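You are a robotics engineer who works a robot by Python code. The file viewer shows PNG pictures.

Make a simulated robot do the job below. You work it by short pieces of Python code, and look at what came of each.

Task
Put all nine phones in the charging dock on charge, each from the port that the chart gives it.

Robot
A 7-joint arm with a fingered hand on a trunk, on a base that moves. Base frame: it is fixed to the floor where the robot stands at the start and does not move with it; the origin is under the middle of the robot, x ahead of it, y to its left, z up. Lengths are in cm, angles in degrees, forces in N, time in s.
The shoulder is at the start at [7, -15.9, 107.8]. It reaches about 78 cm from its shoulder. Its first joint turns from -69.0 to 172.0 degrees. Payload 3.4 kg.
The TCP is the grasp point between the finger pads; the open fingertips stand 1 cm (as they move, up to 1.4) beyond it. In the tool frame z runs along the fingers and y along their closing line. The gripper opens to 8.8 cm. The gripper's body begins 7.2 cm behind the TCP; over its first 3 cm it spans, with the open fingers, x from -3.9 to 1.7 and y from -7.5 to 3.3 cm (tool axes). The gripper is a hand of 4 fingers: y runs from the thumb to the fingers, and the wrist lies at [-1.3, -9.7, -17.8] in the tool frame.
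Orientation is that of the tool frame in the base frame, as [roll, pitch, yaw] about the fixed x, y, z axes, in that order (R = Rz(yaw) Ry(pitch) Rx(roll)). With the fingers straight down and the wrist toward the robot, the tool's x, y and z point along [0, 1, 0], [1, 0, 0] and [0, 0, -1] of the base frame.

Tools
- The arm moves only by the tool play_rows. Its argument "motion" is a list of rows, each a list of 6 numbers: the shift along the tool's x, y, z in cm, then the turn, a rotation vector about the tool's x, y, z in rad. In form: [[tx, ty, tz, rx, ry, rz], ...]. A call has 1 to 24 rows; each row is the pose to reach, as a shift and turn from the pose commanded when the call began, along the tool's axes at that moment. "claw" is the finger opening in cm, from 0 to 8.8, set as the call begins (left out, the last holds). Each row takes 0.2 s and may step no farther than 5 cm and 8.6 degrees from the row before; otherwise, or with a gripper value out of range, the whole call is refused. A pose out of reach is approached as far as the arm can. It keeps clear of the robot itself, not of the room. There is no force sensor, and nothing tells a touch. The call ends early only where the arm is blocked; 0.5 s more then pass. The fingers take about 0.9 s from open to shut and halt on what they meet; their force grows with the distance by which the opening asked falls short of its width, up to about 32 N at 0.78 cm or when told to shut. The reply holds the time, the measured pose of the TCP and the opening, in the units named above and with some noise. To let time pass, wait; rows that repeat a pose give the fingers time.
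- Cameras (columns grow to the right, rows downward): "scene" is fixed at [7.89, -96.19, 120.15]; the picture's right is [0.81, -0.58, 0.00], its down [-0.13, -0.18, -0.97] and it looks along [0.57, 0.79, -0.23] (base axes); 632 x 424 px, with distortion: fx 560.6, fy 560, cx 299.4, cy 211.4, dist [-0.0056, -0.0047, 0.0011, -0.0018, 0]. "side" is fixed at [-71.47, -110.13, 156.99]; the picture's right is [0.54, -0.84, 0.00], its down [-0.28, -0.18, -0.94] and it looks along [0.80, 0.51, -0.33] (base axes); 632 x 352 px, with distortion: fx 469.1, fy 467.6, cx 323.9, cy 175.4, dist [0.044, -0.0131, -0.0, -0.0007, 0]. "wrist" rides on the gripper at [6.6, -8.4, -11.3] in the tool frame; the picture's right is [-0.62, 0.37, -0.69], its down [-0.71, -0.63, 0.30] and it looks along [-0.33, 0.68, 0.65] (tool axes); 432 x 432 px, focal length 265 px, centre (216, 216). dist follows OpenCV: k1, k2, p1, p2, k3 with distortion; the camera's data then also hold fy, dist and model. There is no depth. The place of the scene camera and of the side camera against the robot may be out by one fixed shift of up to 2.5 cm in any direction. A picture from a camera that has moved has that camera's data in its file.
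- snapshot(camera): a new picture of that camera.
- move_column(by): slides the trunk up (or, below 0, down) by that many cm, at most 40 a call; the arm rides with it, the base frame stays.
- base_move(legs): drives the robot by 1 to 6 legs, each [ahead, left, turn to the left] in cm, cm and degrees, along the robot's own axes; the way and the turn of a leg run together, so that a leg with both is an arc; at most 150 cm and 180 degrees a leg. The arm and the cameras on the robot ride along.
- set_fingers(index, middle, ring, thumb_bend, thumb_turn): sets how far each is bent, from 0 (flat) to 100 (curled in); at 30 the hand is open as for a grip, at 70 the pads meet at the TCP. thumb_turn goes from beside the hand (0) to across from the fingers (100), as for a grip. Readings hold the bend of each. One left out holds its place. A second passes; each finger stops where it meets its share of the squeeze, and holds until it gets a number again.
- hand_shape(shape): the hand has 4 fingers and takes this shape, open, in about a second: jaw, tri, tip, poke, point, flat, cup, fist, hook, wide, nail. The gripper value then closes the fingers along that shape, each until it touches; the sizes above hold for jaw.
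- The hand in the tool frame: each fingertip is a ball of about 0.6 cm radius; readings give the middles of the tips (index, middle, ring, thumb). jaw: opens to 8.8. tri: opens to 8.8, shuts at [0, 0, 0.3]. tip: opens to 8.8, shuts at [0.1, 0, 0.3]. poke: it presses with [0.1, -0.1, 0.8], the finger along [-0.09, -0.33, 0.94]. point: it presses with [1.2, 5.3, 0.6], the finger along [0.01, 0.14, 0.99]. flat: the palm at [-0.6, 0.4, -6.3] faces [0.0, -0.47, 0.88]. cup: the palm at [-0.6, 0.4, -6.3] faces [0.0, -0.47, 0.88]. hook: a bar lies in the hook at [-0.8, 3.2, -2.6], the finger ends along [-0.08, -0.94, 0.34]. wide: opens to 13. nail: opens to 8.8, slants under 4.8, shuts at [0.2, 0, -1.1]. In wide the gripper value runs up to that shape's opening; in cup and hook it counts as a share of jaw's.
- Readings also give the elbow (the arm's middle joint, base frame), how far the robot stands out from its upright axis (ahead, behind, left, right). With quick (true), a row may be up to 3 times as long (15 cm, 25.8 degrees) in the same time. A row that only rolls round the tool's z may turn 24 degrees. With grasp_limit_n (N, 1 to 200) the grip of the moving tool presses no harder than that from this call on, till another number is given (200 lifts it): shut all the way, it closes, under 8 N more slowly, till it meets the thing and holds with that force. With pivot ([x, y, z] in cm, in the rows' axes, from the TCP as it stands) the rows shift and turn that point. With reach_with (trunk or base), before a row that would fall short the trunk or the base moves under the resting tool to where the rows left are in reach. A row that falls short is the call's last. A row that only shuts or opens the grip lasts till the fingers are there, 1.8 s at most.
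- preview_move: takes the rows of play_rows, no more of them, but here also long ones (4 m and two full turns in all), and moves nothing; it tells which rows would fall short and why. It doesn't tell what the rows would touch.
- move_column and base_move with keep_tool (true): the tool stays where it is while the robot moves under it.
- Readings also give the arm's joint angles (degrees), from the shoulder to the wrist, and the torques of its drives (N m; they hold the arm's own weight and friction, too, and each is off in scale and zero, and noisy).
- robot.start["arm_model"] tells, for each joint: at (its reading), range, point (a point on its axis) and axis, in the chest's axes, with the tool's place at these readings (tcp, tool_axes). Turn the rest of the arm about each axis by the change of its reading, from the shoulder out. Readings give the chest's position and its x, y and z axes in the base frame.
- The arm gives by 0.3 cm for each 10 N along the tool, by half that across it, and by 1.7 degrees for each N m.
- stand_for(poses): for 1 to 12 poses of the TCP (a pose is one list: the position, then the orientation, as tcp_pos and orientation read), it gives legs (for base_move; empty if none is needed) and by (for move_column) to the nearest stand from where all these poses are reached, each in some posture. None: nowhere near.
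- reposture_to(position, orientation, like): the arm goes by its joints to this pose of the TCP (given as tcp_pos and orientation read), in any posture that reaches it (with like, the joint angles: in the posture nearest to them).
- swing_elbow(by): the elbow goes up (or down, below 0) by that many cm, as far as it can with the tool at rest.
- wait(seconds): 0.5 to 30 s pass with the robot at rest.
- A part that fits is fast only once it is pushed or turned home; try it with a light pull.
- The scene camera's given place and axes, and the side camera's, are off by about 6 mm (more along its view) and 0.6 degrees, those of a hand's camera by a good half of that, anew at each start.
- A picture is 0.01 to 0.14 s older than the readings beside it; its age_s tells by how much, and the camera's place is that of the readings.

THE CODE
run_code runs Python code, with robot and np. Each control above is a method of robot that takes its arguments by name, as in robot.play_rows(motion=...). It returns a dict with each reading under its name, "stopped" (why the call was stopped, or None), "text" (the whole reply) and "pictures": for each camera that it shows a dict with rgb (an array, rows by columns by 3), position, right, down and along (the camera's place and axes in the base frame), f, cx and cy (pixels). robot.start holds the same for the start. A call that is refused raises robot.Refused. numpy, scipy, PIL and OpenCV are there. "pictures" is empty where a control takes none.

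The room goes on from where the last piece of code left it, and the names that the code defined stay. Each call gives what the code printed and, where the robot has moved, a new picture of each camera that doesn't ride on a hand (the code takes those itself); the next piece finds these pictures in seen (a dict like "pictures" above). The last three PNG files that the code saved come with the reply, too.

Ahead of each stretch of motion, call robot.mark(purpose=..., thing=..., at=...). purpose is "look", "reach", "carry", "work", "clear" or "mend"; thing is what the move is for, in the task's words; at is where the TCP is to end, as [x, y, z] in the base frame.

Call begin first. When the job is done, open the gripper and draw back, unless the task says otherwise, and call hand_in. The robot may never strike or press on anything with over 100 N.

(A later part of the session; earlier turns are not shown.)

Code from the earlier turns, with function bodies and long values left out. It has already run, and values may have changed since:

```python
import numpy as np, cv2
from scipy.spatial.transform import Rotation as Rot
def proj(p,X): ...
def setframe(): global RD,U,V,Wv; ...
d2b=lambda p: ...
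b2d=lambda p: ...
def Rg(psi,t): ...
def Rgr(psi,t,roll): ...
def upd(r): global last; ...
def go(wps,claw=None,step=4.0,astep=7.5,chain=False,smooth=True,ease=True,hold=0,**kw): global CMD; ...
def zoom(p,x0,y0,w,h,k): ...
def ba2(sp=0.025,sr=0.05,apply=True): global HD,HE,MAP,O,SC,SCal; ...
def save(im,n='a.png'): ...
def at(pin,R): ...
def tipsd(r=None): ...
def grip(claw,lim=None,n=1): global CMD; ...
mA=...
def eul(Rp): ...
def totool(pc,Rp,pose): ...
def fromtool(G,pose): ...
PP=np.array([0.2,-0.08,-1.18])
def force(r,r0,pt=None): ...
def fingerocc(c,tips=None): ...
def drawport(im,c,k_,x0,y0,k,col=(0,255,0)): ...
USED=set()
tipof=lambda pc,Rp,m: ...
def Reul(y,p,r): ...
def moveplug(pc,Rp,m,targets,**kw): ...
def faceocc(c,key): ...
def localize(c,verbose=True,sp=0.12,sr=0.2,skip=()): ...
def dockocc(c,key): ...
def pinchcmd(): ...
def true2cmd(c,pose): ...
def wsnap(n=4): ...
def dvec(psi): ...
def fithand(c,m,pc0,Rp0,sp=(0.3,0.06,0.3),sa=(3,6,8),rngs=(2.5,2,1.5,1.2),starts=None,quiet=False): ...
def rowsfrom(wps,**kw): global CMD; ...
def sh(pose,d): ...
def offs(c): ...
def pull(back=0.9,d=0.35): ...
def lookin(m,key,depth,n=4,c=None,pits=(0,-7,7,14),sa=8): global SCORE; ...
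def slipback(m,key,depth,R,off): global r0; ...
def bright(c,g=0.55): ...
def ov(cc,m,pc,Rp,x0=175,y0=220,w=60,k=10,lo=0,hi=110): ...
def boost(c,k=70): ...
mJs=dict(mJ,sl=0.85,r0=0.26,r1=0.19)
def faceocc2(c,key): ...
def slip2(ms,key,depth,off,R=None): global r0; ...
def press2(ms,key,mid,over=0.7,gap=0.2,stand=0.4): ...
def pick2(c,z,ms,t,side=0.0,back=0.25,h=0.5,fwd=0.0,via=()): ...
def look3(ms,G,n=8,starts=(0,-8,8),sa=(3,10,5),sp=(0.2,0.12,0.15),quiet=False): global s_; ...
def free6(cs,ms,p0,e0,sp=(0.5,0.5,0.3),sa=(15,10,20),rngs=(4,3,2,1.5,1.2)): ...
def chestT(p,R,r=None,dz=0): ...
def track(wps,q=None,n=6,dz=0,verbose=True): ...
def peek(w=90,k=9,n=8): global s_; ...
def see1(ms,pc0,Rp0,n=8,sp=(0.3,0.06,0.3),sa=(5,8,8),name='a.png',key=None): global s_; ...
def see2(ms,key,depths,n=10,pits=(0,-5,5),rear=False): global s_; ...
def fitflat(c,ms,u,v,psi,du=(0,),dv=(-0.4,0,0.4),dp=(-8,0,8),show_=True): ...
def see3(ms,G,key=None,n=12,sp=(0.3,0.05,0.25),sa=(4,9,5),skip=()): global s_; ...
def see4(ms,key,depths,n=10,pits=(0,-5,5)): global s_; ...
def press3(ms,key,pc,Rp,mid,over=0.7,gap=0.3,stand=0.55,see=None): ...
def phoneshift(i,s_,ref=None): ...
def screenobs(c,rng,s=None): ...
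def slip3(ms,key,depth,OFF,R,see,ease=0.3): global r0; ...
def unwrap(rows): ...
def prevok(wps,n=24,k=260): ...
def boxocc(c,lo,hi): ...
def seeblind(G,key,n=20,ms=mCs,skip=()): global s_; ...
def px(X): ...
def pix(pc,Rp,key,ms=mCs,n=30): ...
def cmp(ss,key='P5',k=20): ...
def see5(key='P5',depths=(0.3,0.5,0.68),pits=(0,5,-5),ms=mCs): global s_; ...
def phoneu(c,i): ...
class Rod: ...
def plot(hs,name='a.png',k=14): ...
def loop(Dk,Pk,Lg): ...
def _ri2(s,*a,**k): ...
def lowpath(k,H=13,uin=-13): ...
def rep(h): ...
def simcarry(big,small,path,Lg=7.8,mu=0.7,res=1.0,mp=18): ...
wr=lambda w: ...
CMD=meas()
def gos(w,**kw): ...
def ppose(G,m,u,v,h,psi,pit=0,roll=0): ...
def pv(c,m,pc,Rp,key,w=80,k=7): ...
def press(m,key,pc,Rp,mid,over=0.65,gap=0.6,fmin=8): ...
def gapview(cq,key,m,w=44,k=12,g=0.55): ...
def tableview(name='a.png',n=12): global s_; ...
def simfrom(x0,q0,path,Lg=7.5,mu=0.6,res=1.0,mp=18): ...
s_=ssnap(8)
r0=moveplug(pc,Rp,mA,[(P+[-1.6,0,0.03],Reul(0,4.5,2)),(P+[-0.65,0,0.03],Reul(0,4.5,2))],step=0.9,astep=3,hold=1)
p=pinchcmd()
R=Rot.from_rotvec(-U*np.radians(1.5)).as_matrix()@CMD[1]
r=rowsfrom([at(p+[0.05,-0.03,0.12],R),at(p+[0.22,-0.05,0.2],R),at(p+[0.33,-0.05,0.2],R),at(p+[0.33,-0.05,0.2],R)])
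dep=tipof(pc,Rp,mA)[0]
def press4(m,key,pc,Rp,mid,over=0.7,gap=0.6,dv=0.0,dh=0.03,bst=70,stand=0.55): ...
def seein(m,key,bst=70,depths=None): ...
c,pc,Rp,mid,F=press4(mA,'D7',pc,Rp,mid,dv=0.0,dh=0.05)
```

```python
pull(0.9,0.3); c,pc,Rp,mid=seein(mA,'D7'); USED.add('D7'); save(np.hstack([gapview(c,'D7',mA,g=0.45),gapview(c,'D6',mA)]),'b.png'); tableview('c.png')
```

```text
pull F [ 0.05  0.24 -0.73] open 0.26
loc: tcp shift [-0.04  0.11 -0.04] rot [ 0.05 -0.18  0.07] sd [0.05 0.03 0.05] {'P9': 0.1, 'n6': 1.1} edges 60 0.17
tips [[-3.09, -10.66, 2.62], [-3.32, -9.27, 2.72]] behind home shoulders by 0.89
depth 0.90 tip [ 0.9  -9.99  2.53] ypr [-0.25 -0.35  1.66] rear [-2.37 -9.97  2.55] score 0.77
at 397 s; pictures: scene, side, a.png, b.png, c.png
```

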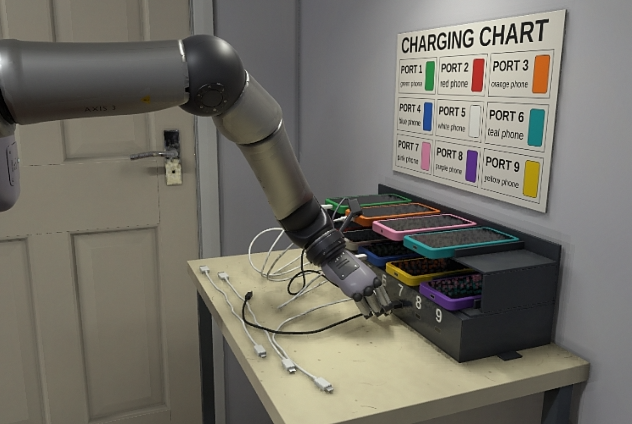

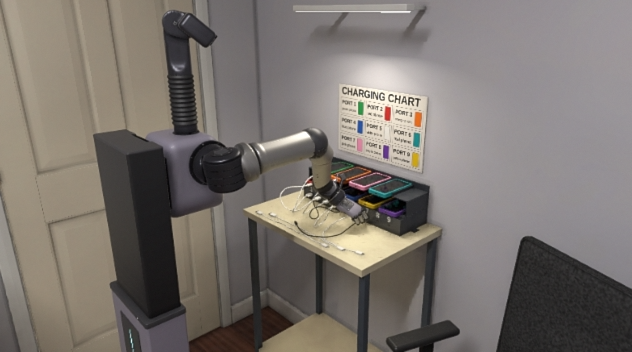

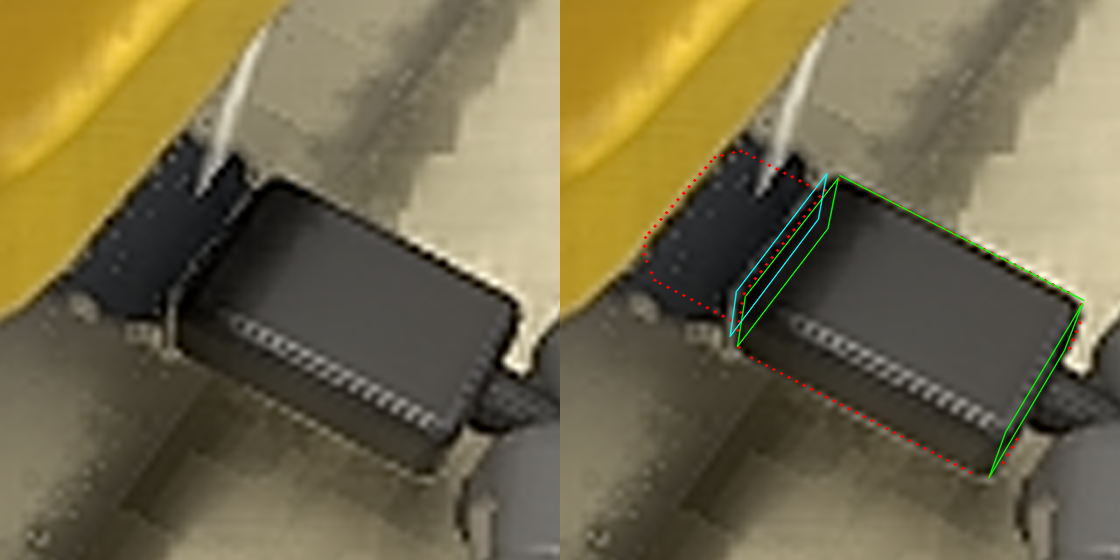

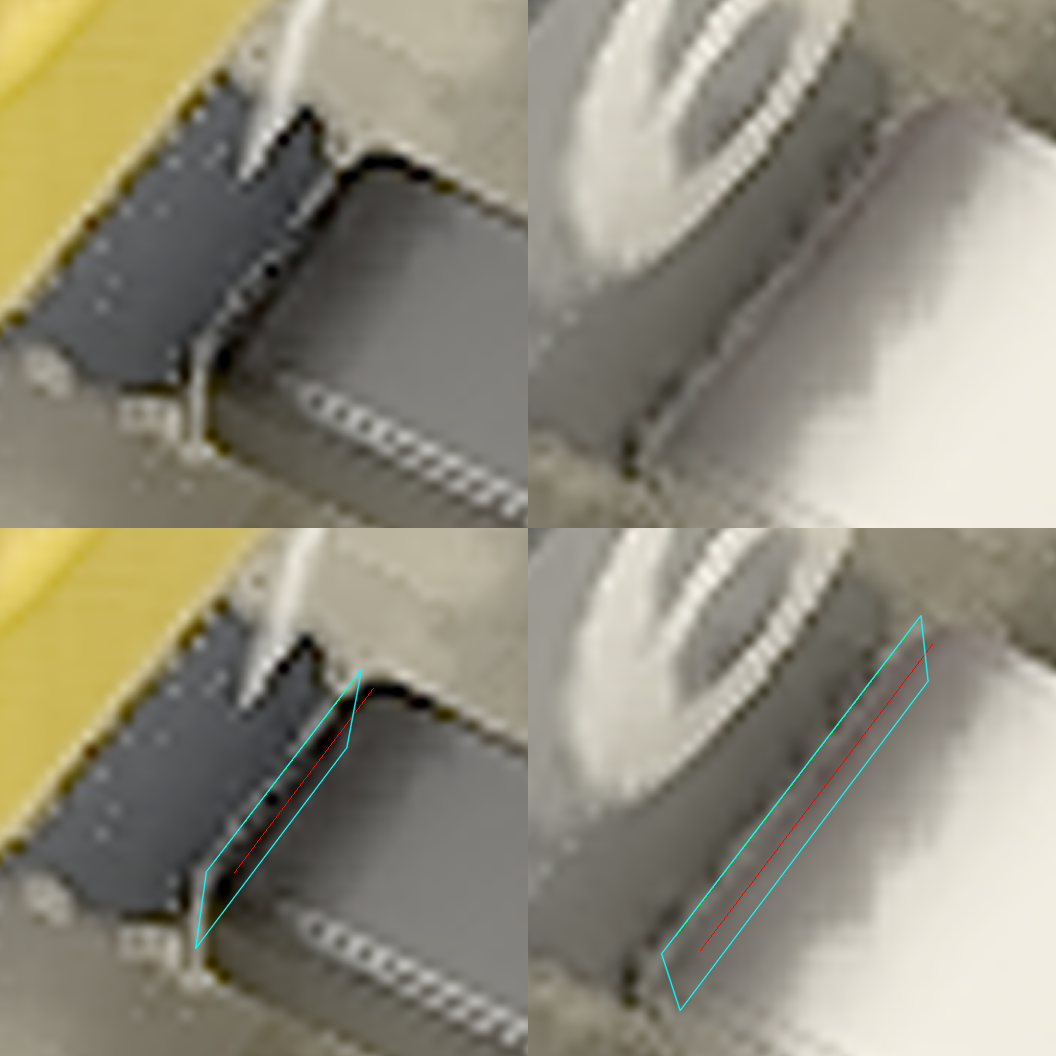

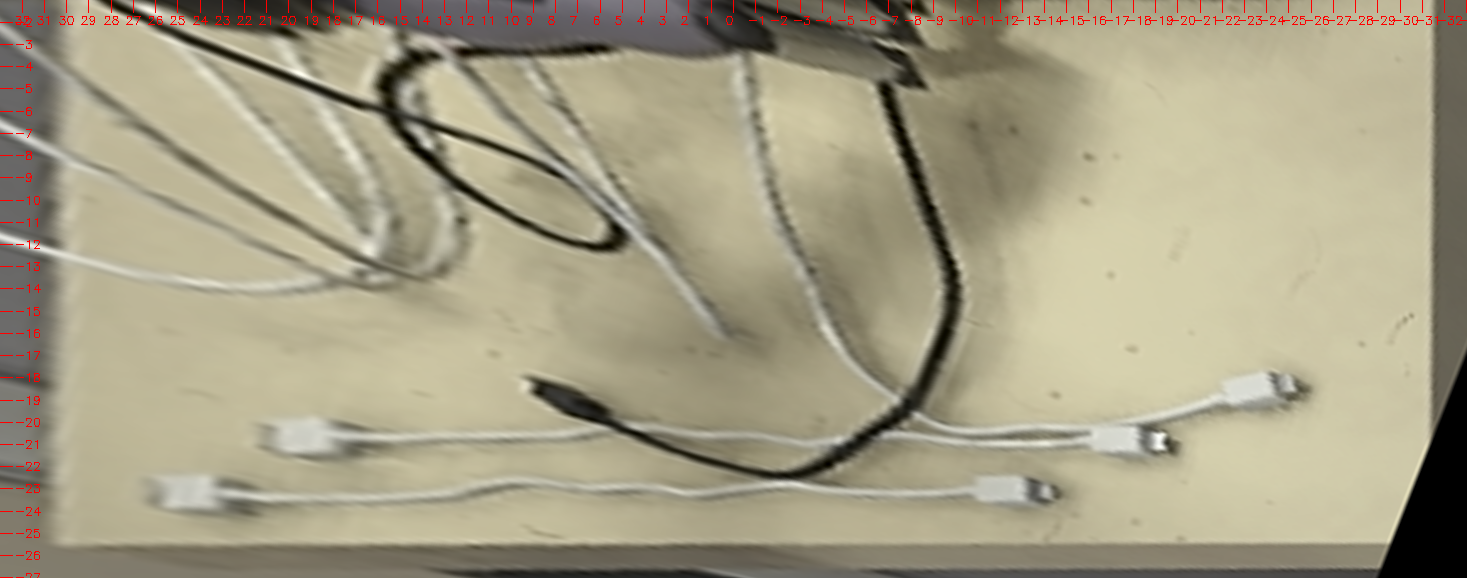

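```python
robot.mark(purpose='clear',thing='big plug in port 7',at=(CMD[0]+RD@np.array([-1,-0.3,2.4])).round(1).tolist())
s=CMD; rowsfrom([s,sh(s,[-0.1,0,0.7]),sh(s,[-1.0,-0.3,2.4])],claw=1.8)
robot.mark(purpose='reach',thing='round plug of the black cable',at=at([-19.2,6.8,0.6],Rg(65,27))[0].round(1).tolist())
w=[at([-8.5,-10,9],Rg(6,30)),at([-17,-3,11],Rg(35,27)),at([-20.5,5,6.5],Rg(60,27)),at([-19.6,6.5,3.0],Rg(65,27))]
r0=gos(w)
c=fingerocc(localize(wsnap(10),sr=0.3)); boost(c); z6=free6([c],mJs,[-19.2,6.8,0.5],[65,-4,0],sp=(0.6,0.6,0.1),sa=(15,5,20)); print(offs(c))
pc,Rp=d2b(z6[:3]),Reul(*z6[3:]); uw=proj(c,pc)[0]; save(np.hstack([zoom(bright(c,0.8),0,0,432,432,2),ov(c,mJs,pc,Rp,x0=int(uw[0]-36),y0=int(uw[1]-36),w=72,k=6,hi=200)]))
```

```text
rows 10 t 401.8 tcp [-19.36   6.83   1.76] err [ 0.02  0.04 -0.1 ] ang 0.38 open 1.81 q [111, 1, 33, 117, 30, 56, 2]
loc: tcp shift [0. 0. 0.] rot [0. 0. 0.] sd [0.12 0.12 0.12]  edges 0 
[-19.37   6.68   0.52  61.86  -4.01  -0.14] sd [ 0.04  0.02  0.07  1.69  2.61 10.36] rms 0.41 dil -0.06
[-0.02 -0.04  0.09]
at 402 s; pictures: scene, side, a.png
```

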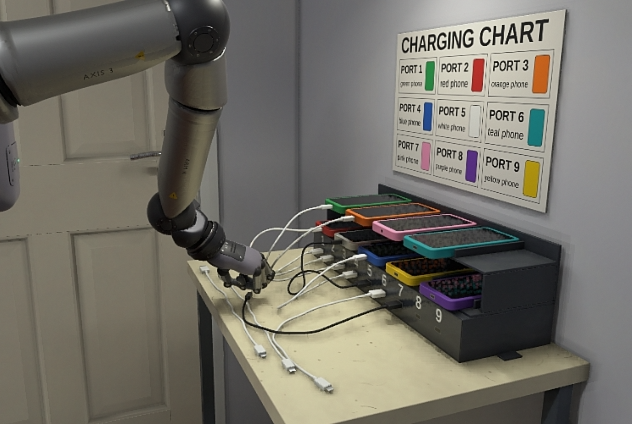

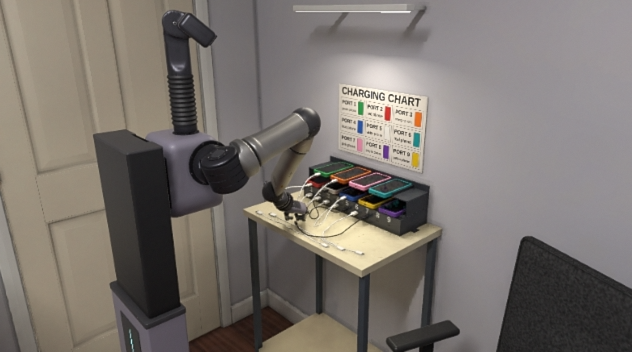

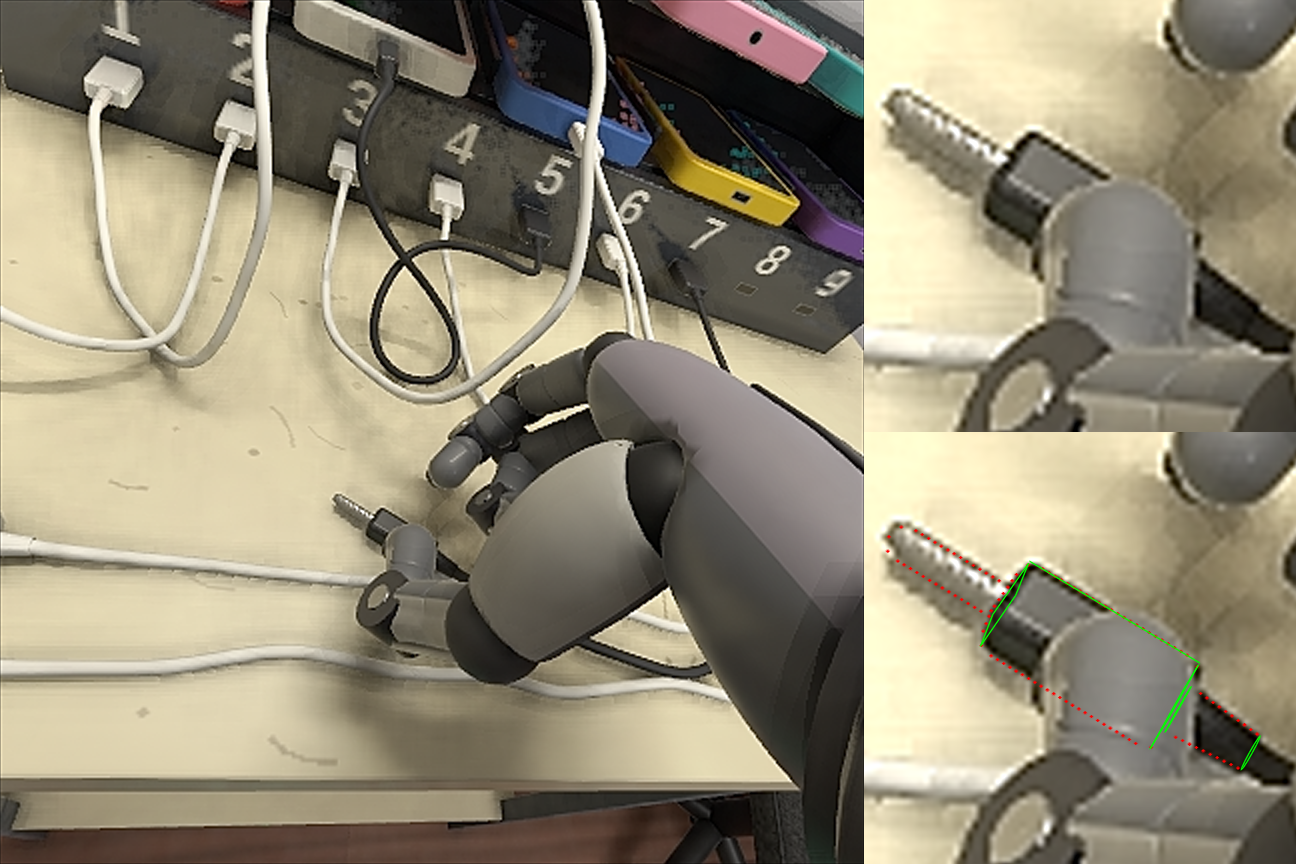

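```python
import inspect
print(PP, pinchcmd(), tipsd(), last['opening'], z6, USED)
tableview('a.png')
save(zoom(bright(c,0.7),0,0,432,432,2.5),'b.png')
save(zoom(bright(s_,0.8),150,150,400,260,3),'c.png')
```

```text
[ 0.2  -0.08 -1.18] [-19.6   6.5   3. ] [[-18.19   5.99   2.73]
 [-20.88   7.12   2.9 ]] 1.81 [-19.37   6.68   0.52  61.86  -4.01  -0.14] {'P2', 'P4', 'D4', 'D5', 'P3', 'P5', 'D6', 'D3', 'D2', 'P1', 'D7', 'D1'}
at 402 s; pictures: a.png, b.png, c.png
```

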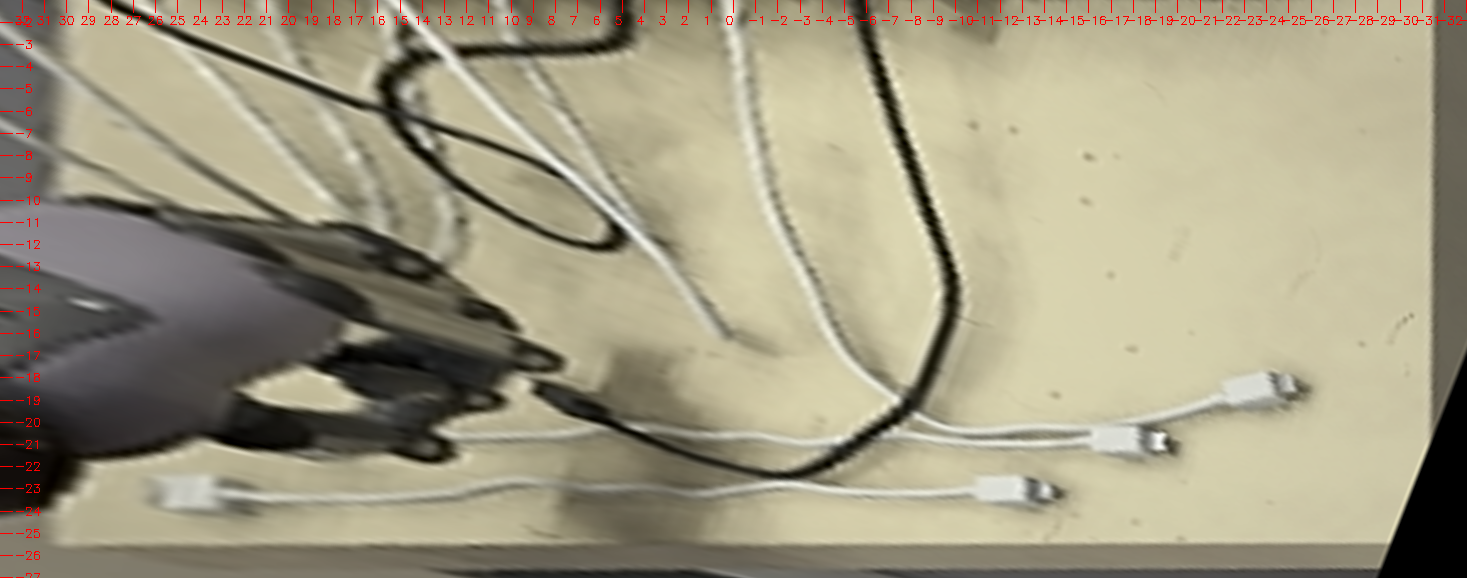

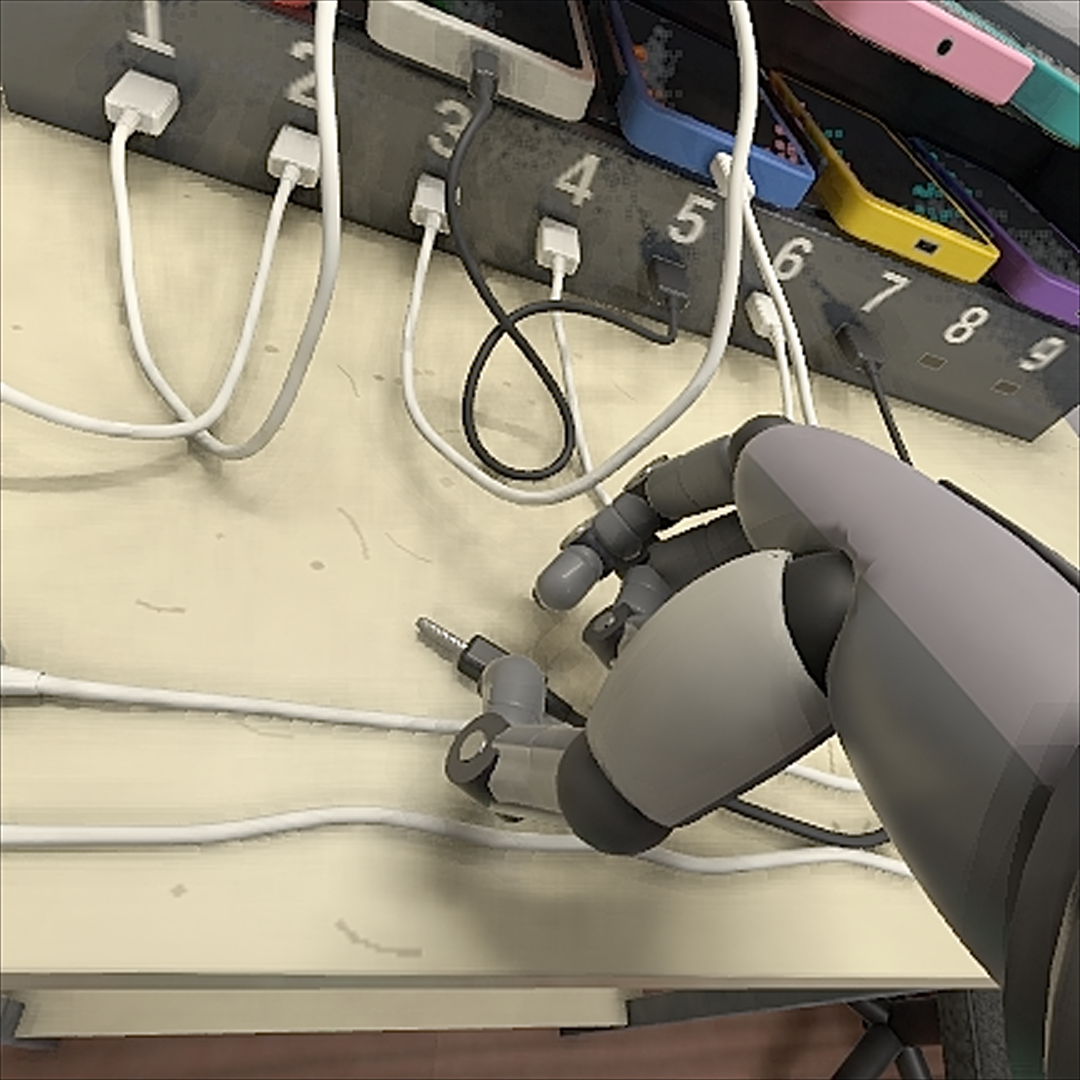

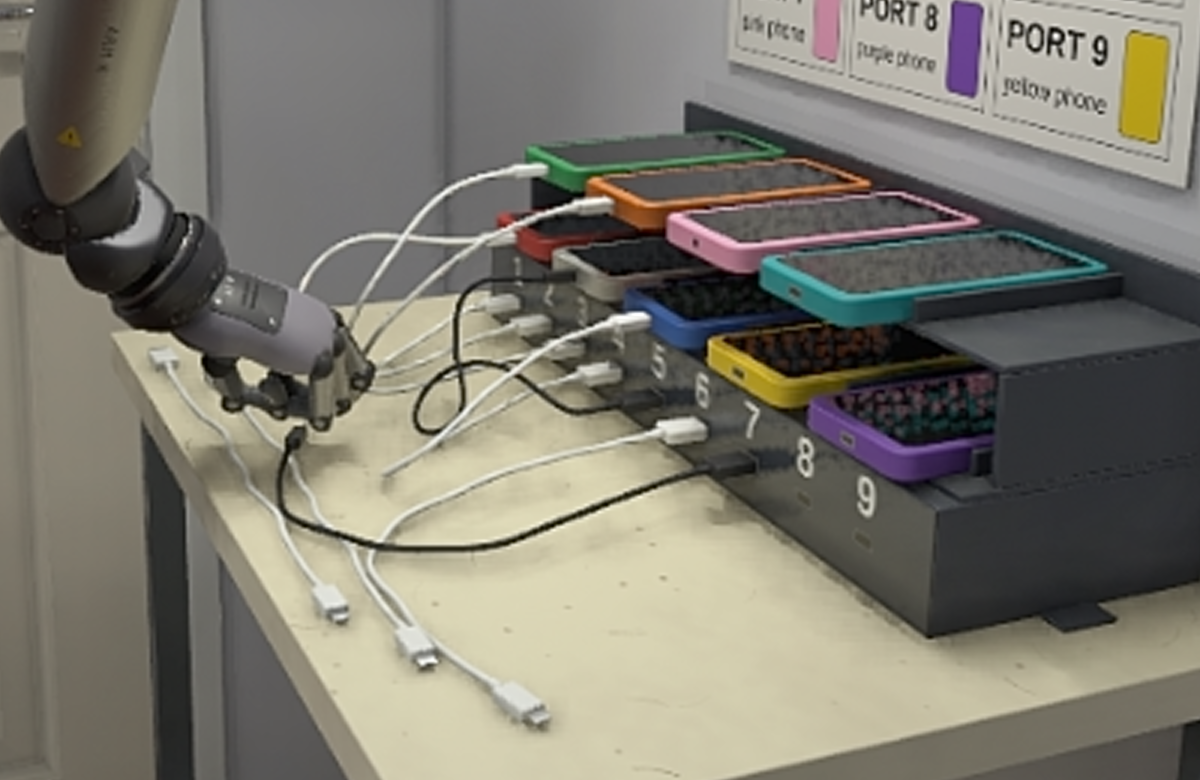

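```python
print(offs(c))
psi=62; R=Rg(psi,27); g=np.array([z6[0],z6[1],0])-0.1*dvec(psi); lat=dvec(psi-90)
robot.mark(purpose='reach',thing='round plug of the black cable from port 7',at=d2b(g+0.9*lat+[0,0,0.55]).round(1).tolist())
w=[true2cmd(c,at(g+s*lat+[0,0,h],R)) for s,h in((0.35,1.7),(0.45,1.1),(0.8,0.75),(0.9,0.52))]
r=go(w,step=0.7,chain=True,hold=1); print(tipsd().round(2).tolist(),force(r,r0,PP)[0])
cq=peek()
```

```text
[-0.02 -0.04  0.09]
rows 6 t 403.2 tcp [-18.4    6.6   -0.49] err [0.   0.2  0.04] ang 0.32 open 1.84 q [107, 0, 32, 112, 30, 57, 4]
[[-17.28, 5.62, 0.72], [-19.91, 6.97, 0.65]] [-3.14  0.71  5.2 ]
loc: tcp shift [ 0. -0.  0.] rot [0. 0. 0.] sd [0.12 0.12 0.12]  edges 0 
true tips [[-17.28, 5.62, 0.72], [-19.91, 6.97, 0.65]]
at 403 s; pictures: scene, side, a.png
```

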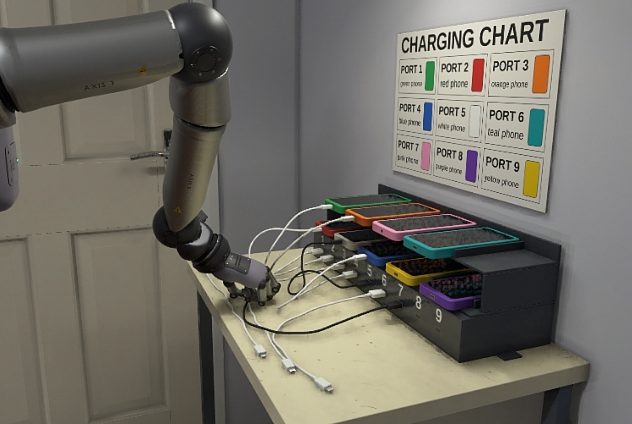

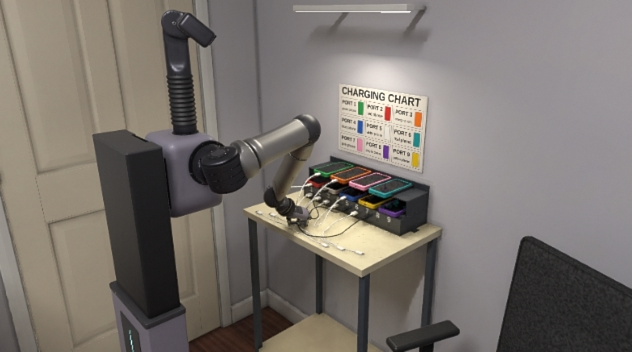

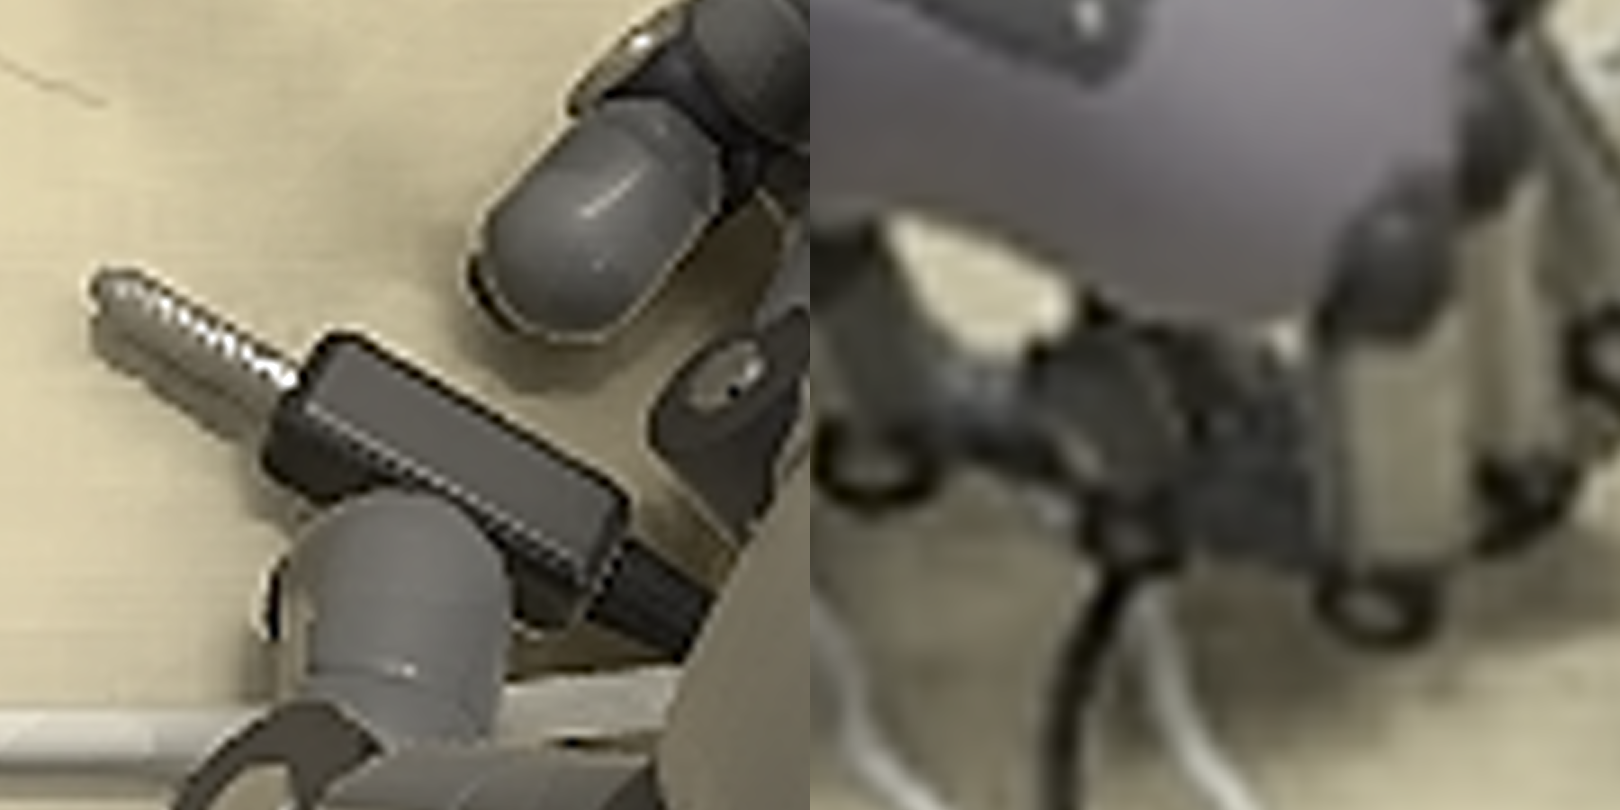

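```python
r=grip(0,5,n=3); print(force(r,r0,PP)[0])
c=fingerocc(localize(wsnap(8),sr=0.3)); boost(c); x,R=c['pose']; mid=b2d(x+R@c['tips'][[0,3]].mean(0)); print(mid)
p0=mid.copy(); p0[2]=0.5
pc,Rp=fithand(c,mJs,d2b(p0),Reul(64,-3,0),sp=(0.4,0.2,0.1),sa=(4,4,6)); G=totool(pc,Rp,c['pose']); print('plug',b2d(pc),eul(Rp),'inhand',G[0])
uw=proj(c,pc)[0]; save(ov(c,mJs,pc,Rp,x0=int(uw[0]-45),y0=int(uw[1]-37),w=80,k=7,hi=200))
```

```text
grip t 404.5 None open 0.53 tips [0.27, 0.48, -1.12] [0.41, -1.19, -1.22] dock [[-17.9, 6.08, 0.84], [-19.34, 6.93, 0.99]]
[-1.43  0.55  3.39]
loc: tcp shift [-0.  0.  0.] rot [0. 0. 0.] sd [0.12 0.12 0.12]  edges 0 
[-18.62   6.5    0.92]
fit d [ 0.02 -0.06  0.04 -0.31  0.96 -1.82] sd [2.64 1.94 1.34] rms 0.23 score 0.66
plug [-18.56   6.5    0.54] [62.18 -3.96 -0.42] inhand [ 0.19 -0.3  -0.82]
at 404 s; pictures: scene, side, a.png
```

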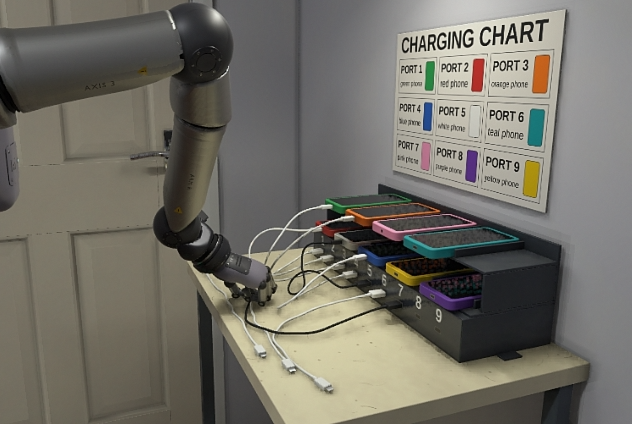

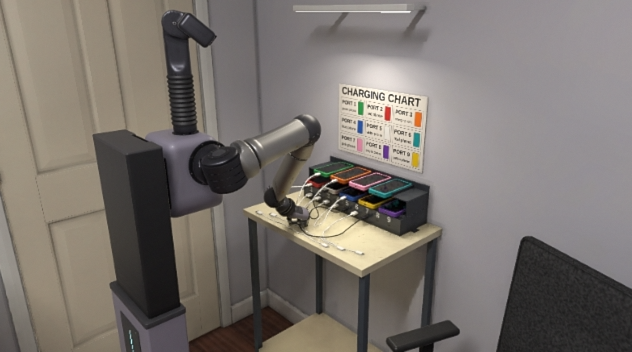

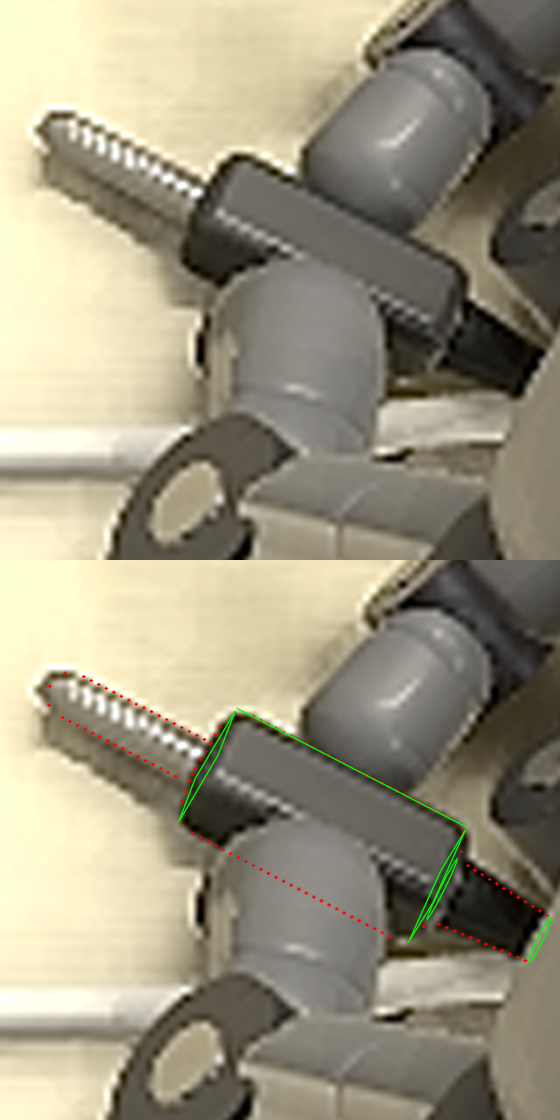

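```python
P=MAP['P6']; 
robot.mark(purpose='carry',thing='round plug of the black cable to the pink phone',at=d2b(P+[-3,0,0]).round(1).tolist())
s=CMD; r=rowsfrom([sh(s,[0,0,0.6]),sh(s,[0,0,1.4]),sh(s,[0,-0.1,2.2]),sh(s,[0,-0.2,3.0])])
c=fingerocc(localize(wsnap(4),sr=0.3)); boost(c); pc,Rp=fithand(c,mJs,*fromtool(G,c['pose']),sp=(0.3,0.04,0.2),sa=(4,8,4)); G2=totool(pc,Rp,c['pose']); print(b2d(pc),eul(Rp),G2[0],last['opening'],last['fingertips'][0],last['fingertips'][3])
uw=proj(c,pc)[0]; save(ov(c,mJs,pc,Rp,x0=int(uw[0]-45),y0=int(uw[1]-37),w=80,k=7,hi=200))
w=[ppose(G2,mJs,*q) for q in((-18.6,5,8,52,3),(-17,0.5,13.5,25,5),(-11,-4,14.2,4,3),(-6.0,-4.8,12.95,0,2))]
print(prevok(w)); track(w)
```

```text
loc: tcp shift [ 0.04 -0.    0.03] rot [-0.07 -0.02 -0.04] sd [0.09 0.09 0.11] {'T16': 0.0} edges 0 
fit d [-0.03  0.01 -0.02 -0.24  2.45  2.14] sd [2.63 2.35 1.56] rms 0.28 score 0.73
[-18.58   6.12   3.13] [64.34 -6.48 -0.44] [ 0.15 -0.3  -0.82] 0.33 [0.29, 0.63, -1.04] [0.21, -1.17, -1.19]
(11, 'every row is in reach')
[-18.1   5.1   7.2] [107  17  46 123  32  73   2] err 0.00 worst 0.00 margin 21
[-16.5   0.4  12.8] [121   9  45 122  59  79  17] err 0.00 worst 0.00 margin 22
[-10.6  -4.3  13.4] [120   7  42 102  76  79  12] err 0.00 worst 0.00 margin 30
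[-5.7 -5.1 12.2] [113   5  43  86  78  79   4] err 0.00 worst 0.00 margin 28
at 406 s; pictures: scene, side, a.png
```

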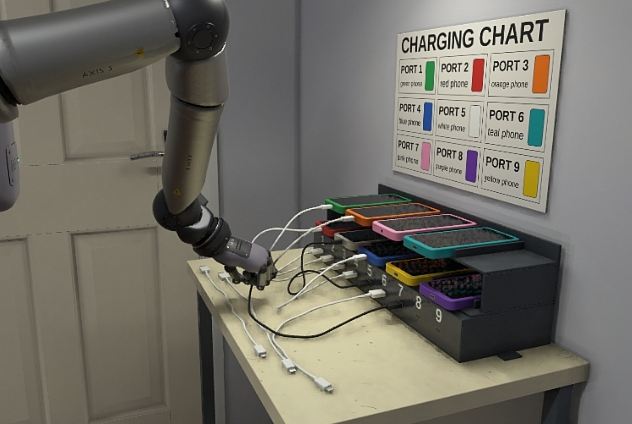

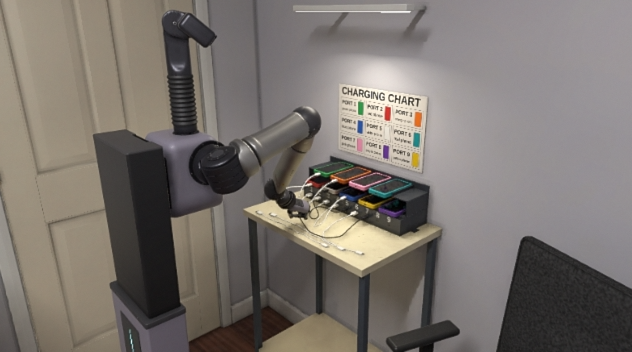

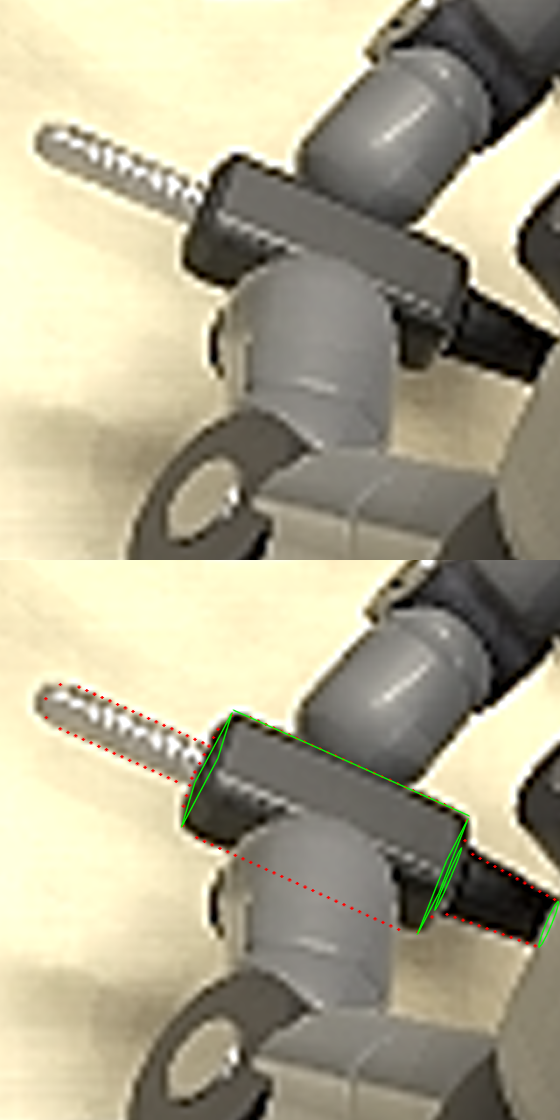

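```python
w=[ppose(G,mJs,*q) for q in((-19.2,5,8.5,54,3),(-18,0.5,14.2,27,4),(-11.5,-4,14.6,5,2),(-6.2,-4.8,12.95,0,0))]
r=gos(w,step=3.0,astep=6); r0=r
c=fingerocc(localize(wsnap(8),sr=0.3)); boost(c); c=faceocc(c,'P6'); pc,Rp=fithand(c,mJs,*fromtool(G2,c['pose']),sp=(0.3,0.04,0.2),sa=(4,10,4)); G3=totool(pc,Rp,c['pose']); print('tip',tipof(pc,Rp,mJs),eul(Rp),G3[0],last['opening'],offs(c))
uw=proj(c,pc)[0]; b=zoom(bright(c,0.8),0,0,432,432,2.5); drawport(b,c,'P6',0,0,2.5); save(np.hstack([b,ov(c,mJs,pc,Rp,x0=int(uw[0]-45),y0=int(uw[1]-37),w=90,k=6,hi=200)]))
```

```text
rows 12 t 408.7 tcp [-5.8  -5.11 12.02] err [ 0.14 -0.01 -0.13] ang 0.44 open 0.28 q [113, 5, 42, 85, 81, 78, -3]
loc: tcp shift [0.07 0.03 0.04] rot [-0.07 -0.07  0.15] sd [0.07 0.05 0.04] {'P8': 0.0, 'n6': 0.6} edges 62 0.11
fit d [ 0.06  0.    0.04 -0.37 -0.83 -1.44] sd [2.63 2.38 1.52] rms 0.44 score 0.50
tip [-3.55 -4.75 12.8 ] [ 0.46 -1.9  -0.97] [ 0.23 -0.31 -0.82] 0.28 [-0.22 -0.02  0.08]
at 409 s; pictures: scene, side, a.png
```

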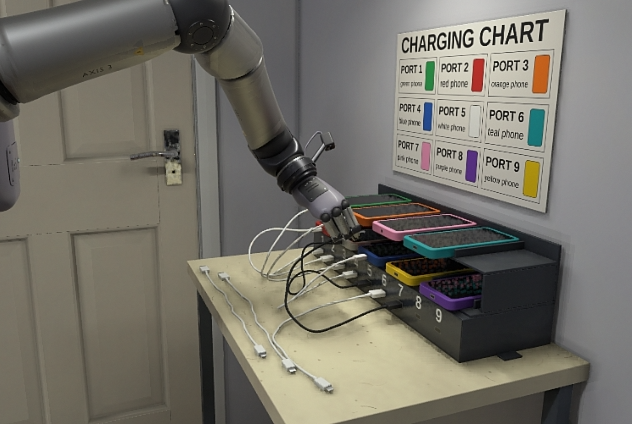

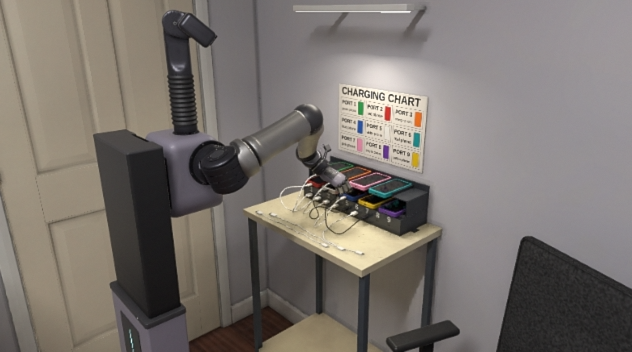

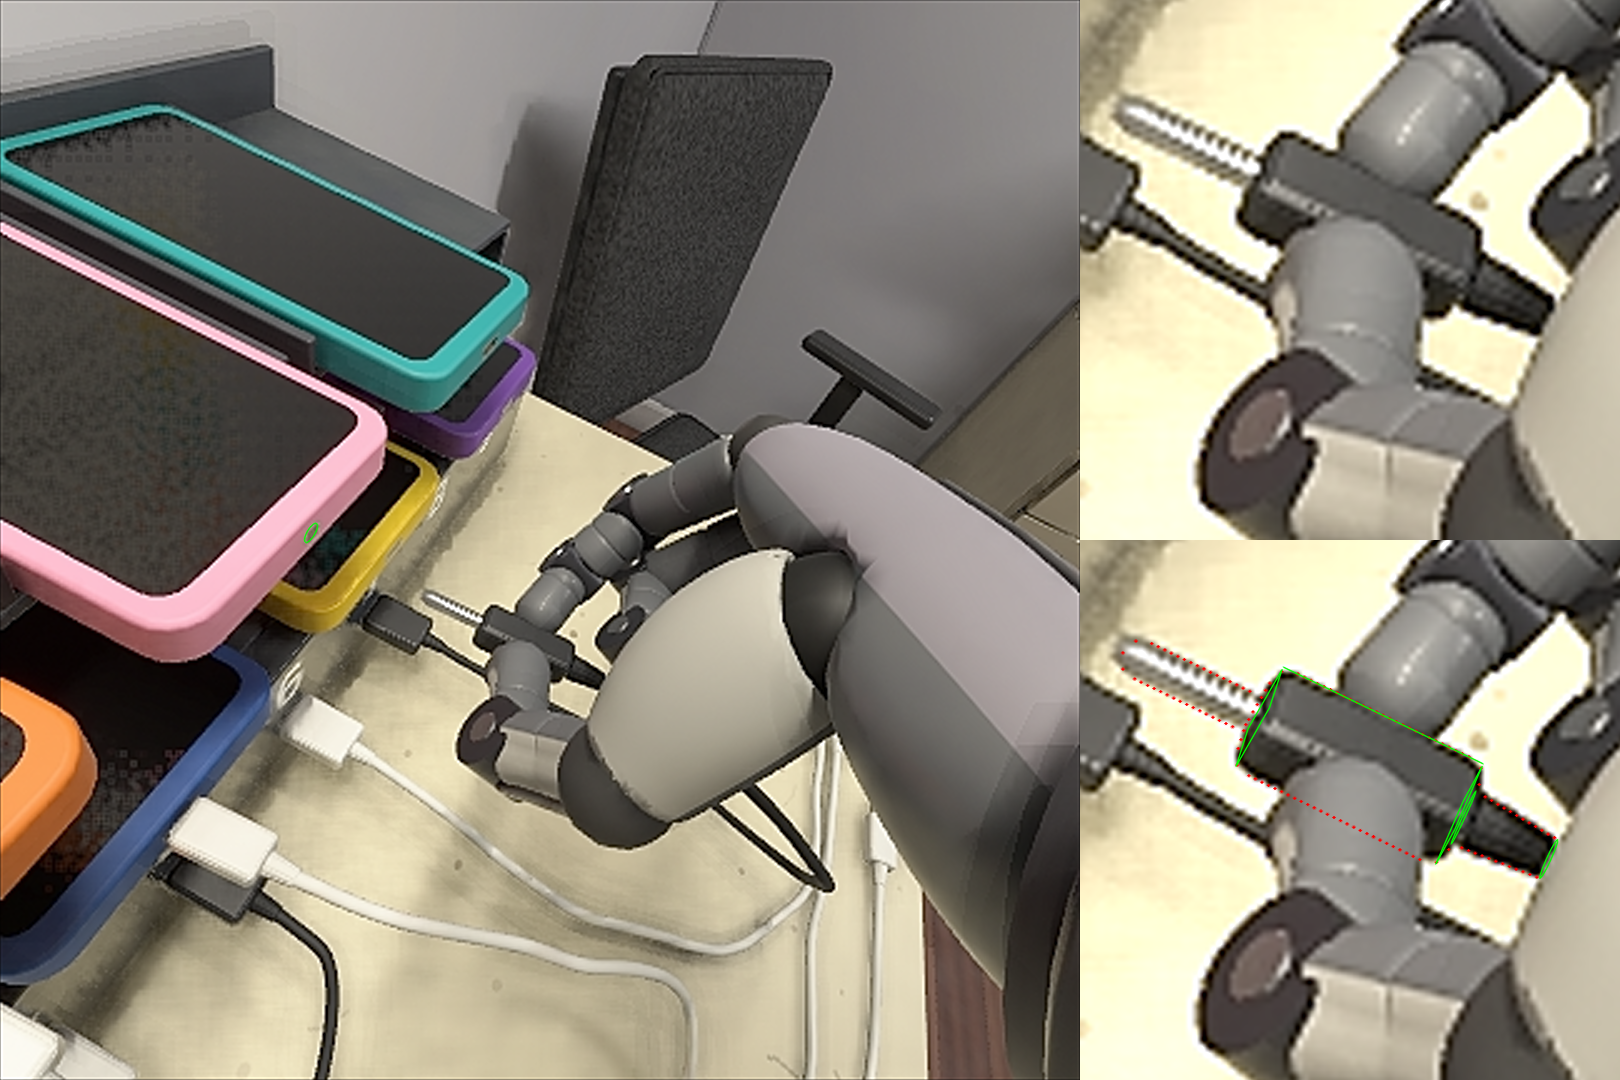

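```python
P=MAP['P6']; print(P)
r=moveplug(pc,Rp,mJs,[(P+[-0.55,0,0.0],Reul(0,0.5,-1))],step=0.8,hold=1); r0=r
c=fingerocc(localize(wsnap(10),sr=0.3)); boost(c); c=faceocc(c,'P6'); pc,Rp=fithand(c,mJs,*fromtool(G3,c['pose']),sp=(0.3,0.04,0.2),sa=(3,10,4)); G4=totool(pc,Rp,c['pose']); print('tip',tipof(pc,Rp,mJs),eul(Rp),G4[0],last['opening'],offs(c))
pv(c,mJs,pc,Rp,'P6',w=90,k=8); pix(pc,Rp,'P6',ms=mJs)
```

```text
[-0.6  -4.81 12.86]
rows 5 t 410.0 tcp [-3.28 -5.07 12.05] err [ 0.23  0.06 -0.05] ang 0.45 open 0.28 q [111, 3, 42, 79, 80, 77, -4]
loc: tcp shift [-0.06 -0.04 -0.04] rot [ 0.04 -0.03  0.07] sd [0.06 0.05 0.04] {'P8': 0.1, 'n6': 0.7} edges 68 0.11
fit d [ 0.01  0.    0.01 -0.13 -1.37 -1.03] sd [1.98 2.48 1.54] rms 0.31 score 0.49
tip [-1.19 -4.82 12.91] [-0.62  2.03 -1.17] [ 0.24 -0.31 -0.82] 0.28 [-0.17 -0.03  0.1 ]
at 410 s; pictures: scene, side, a.png, b.png
```

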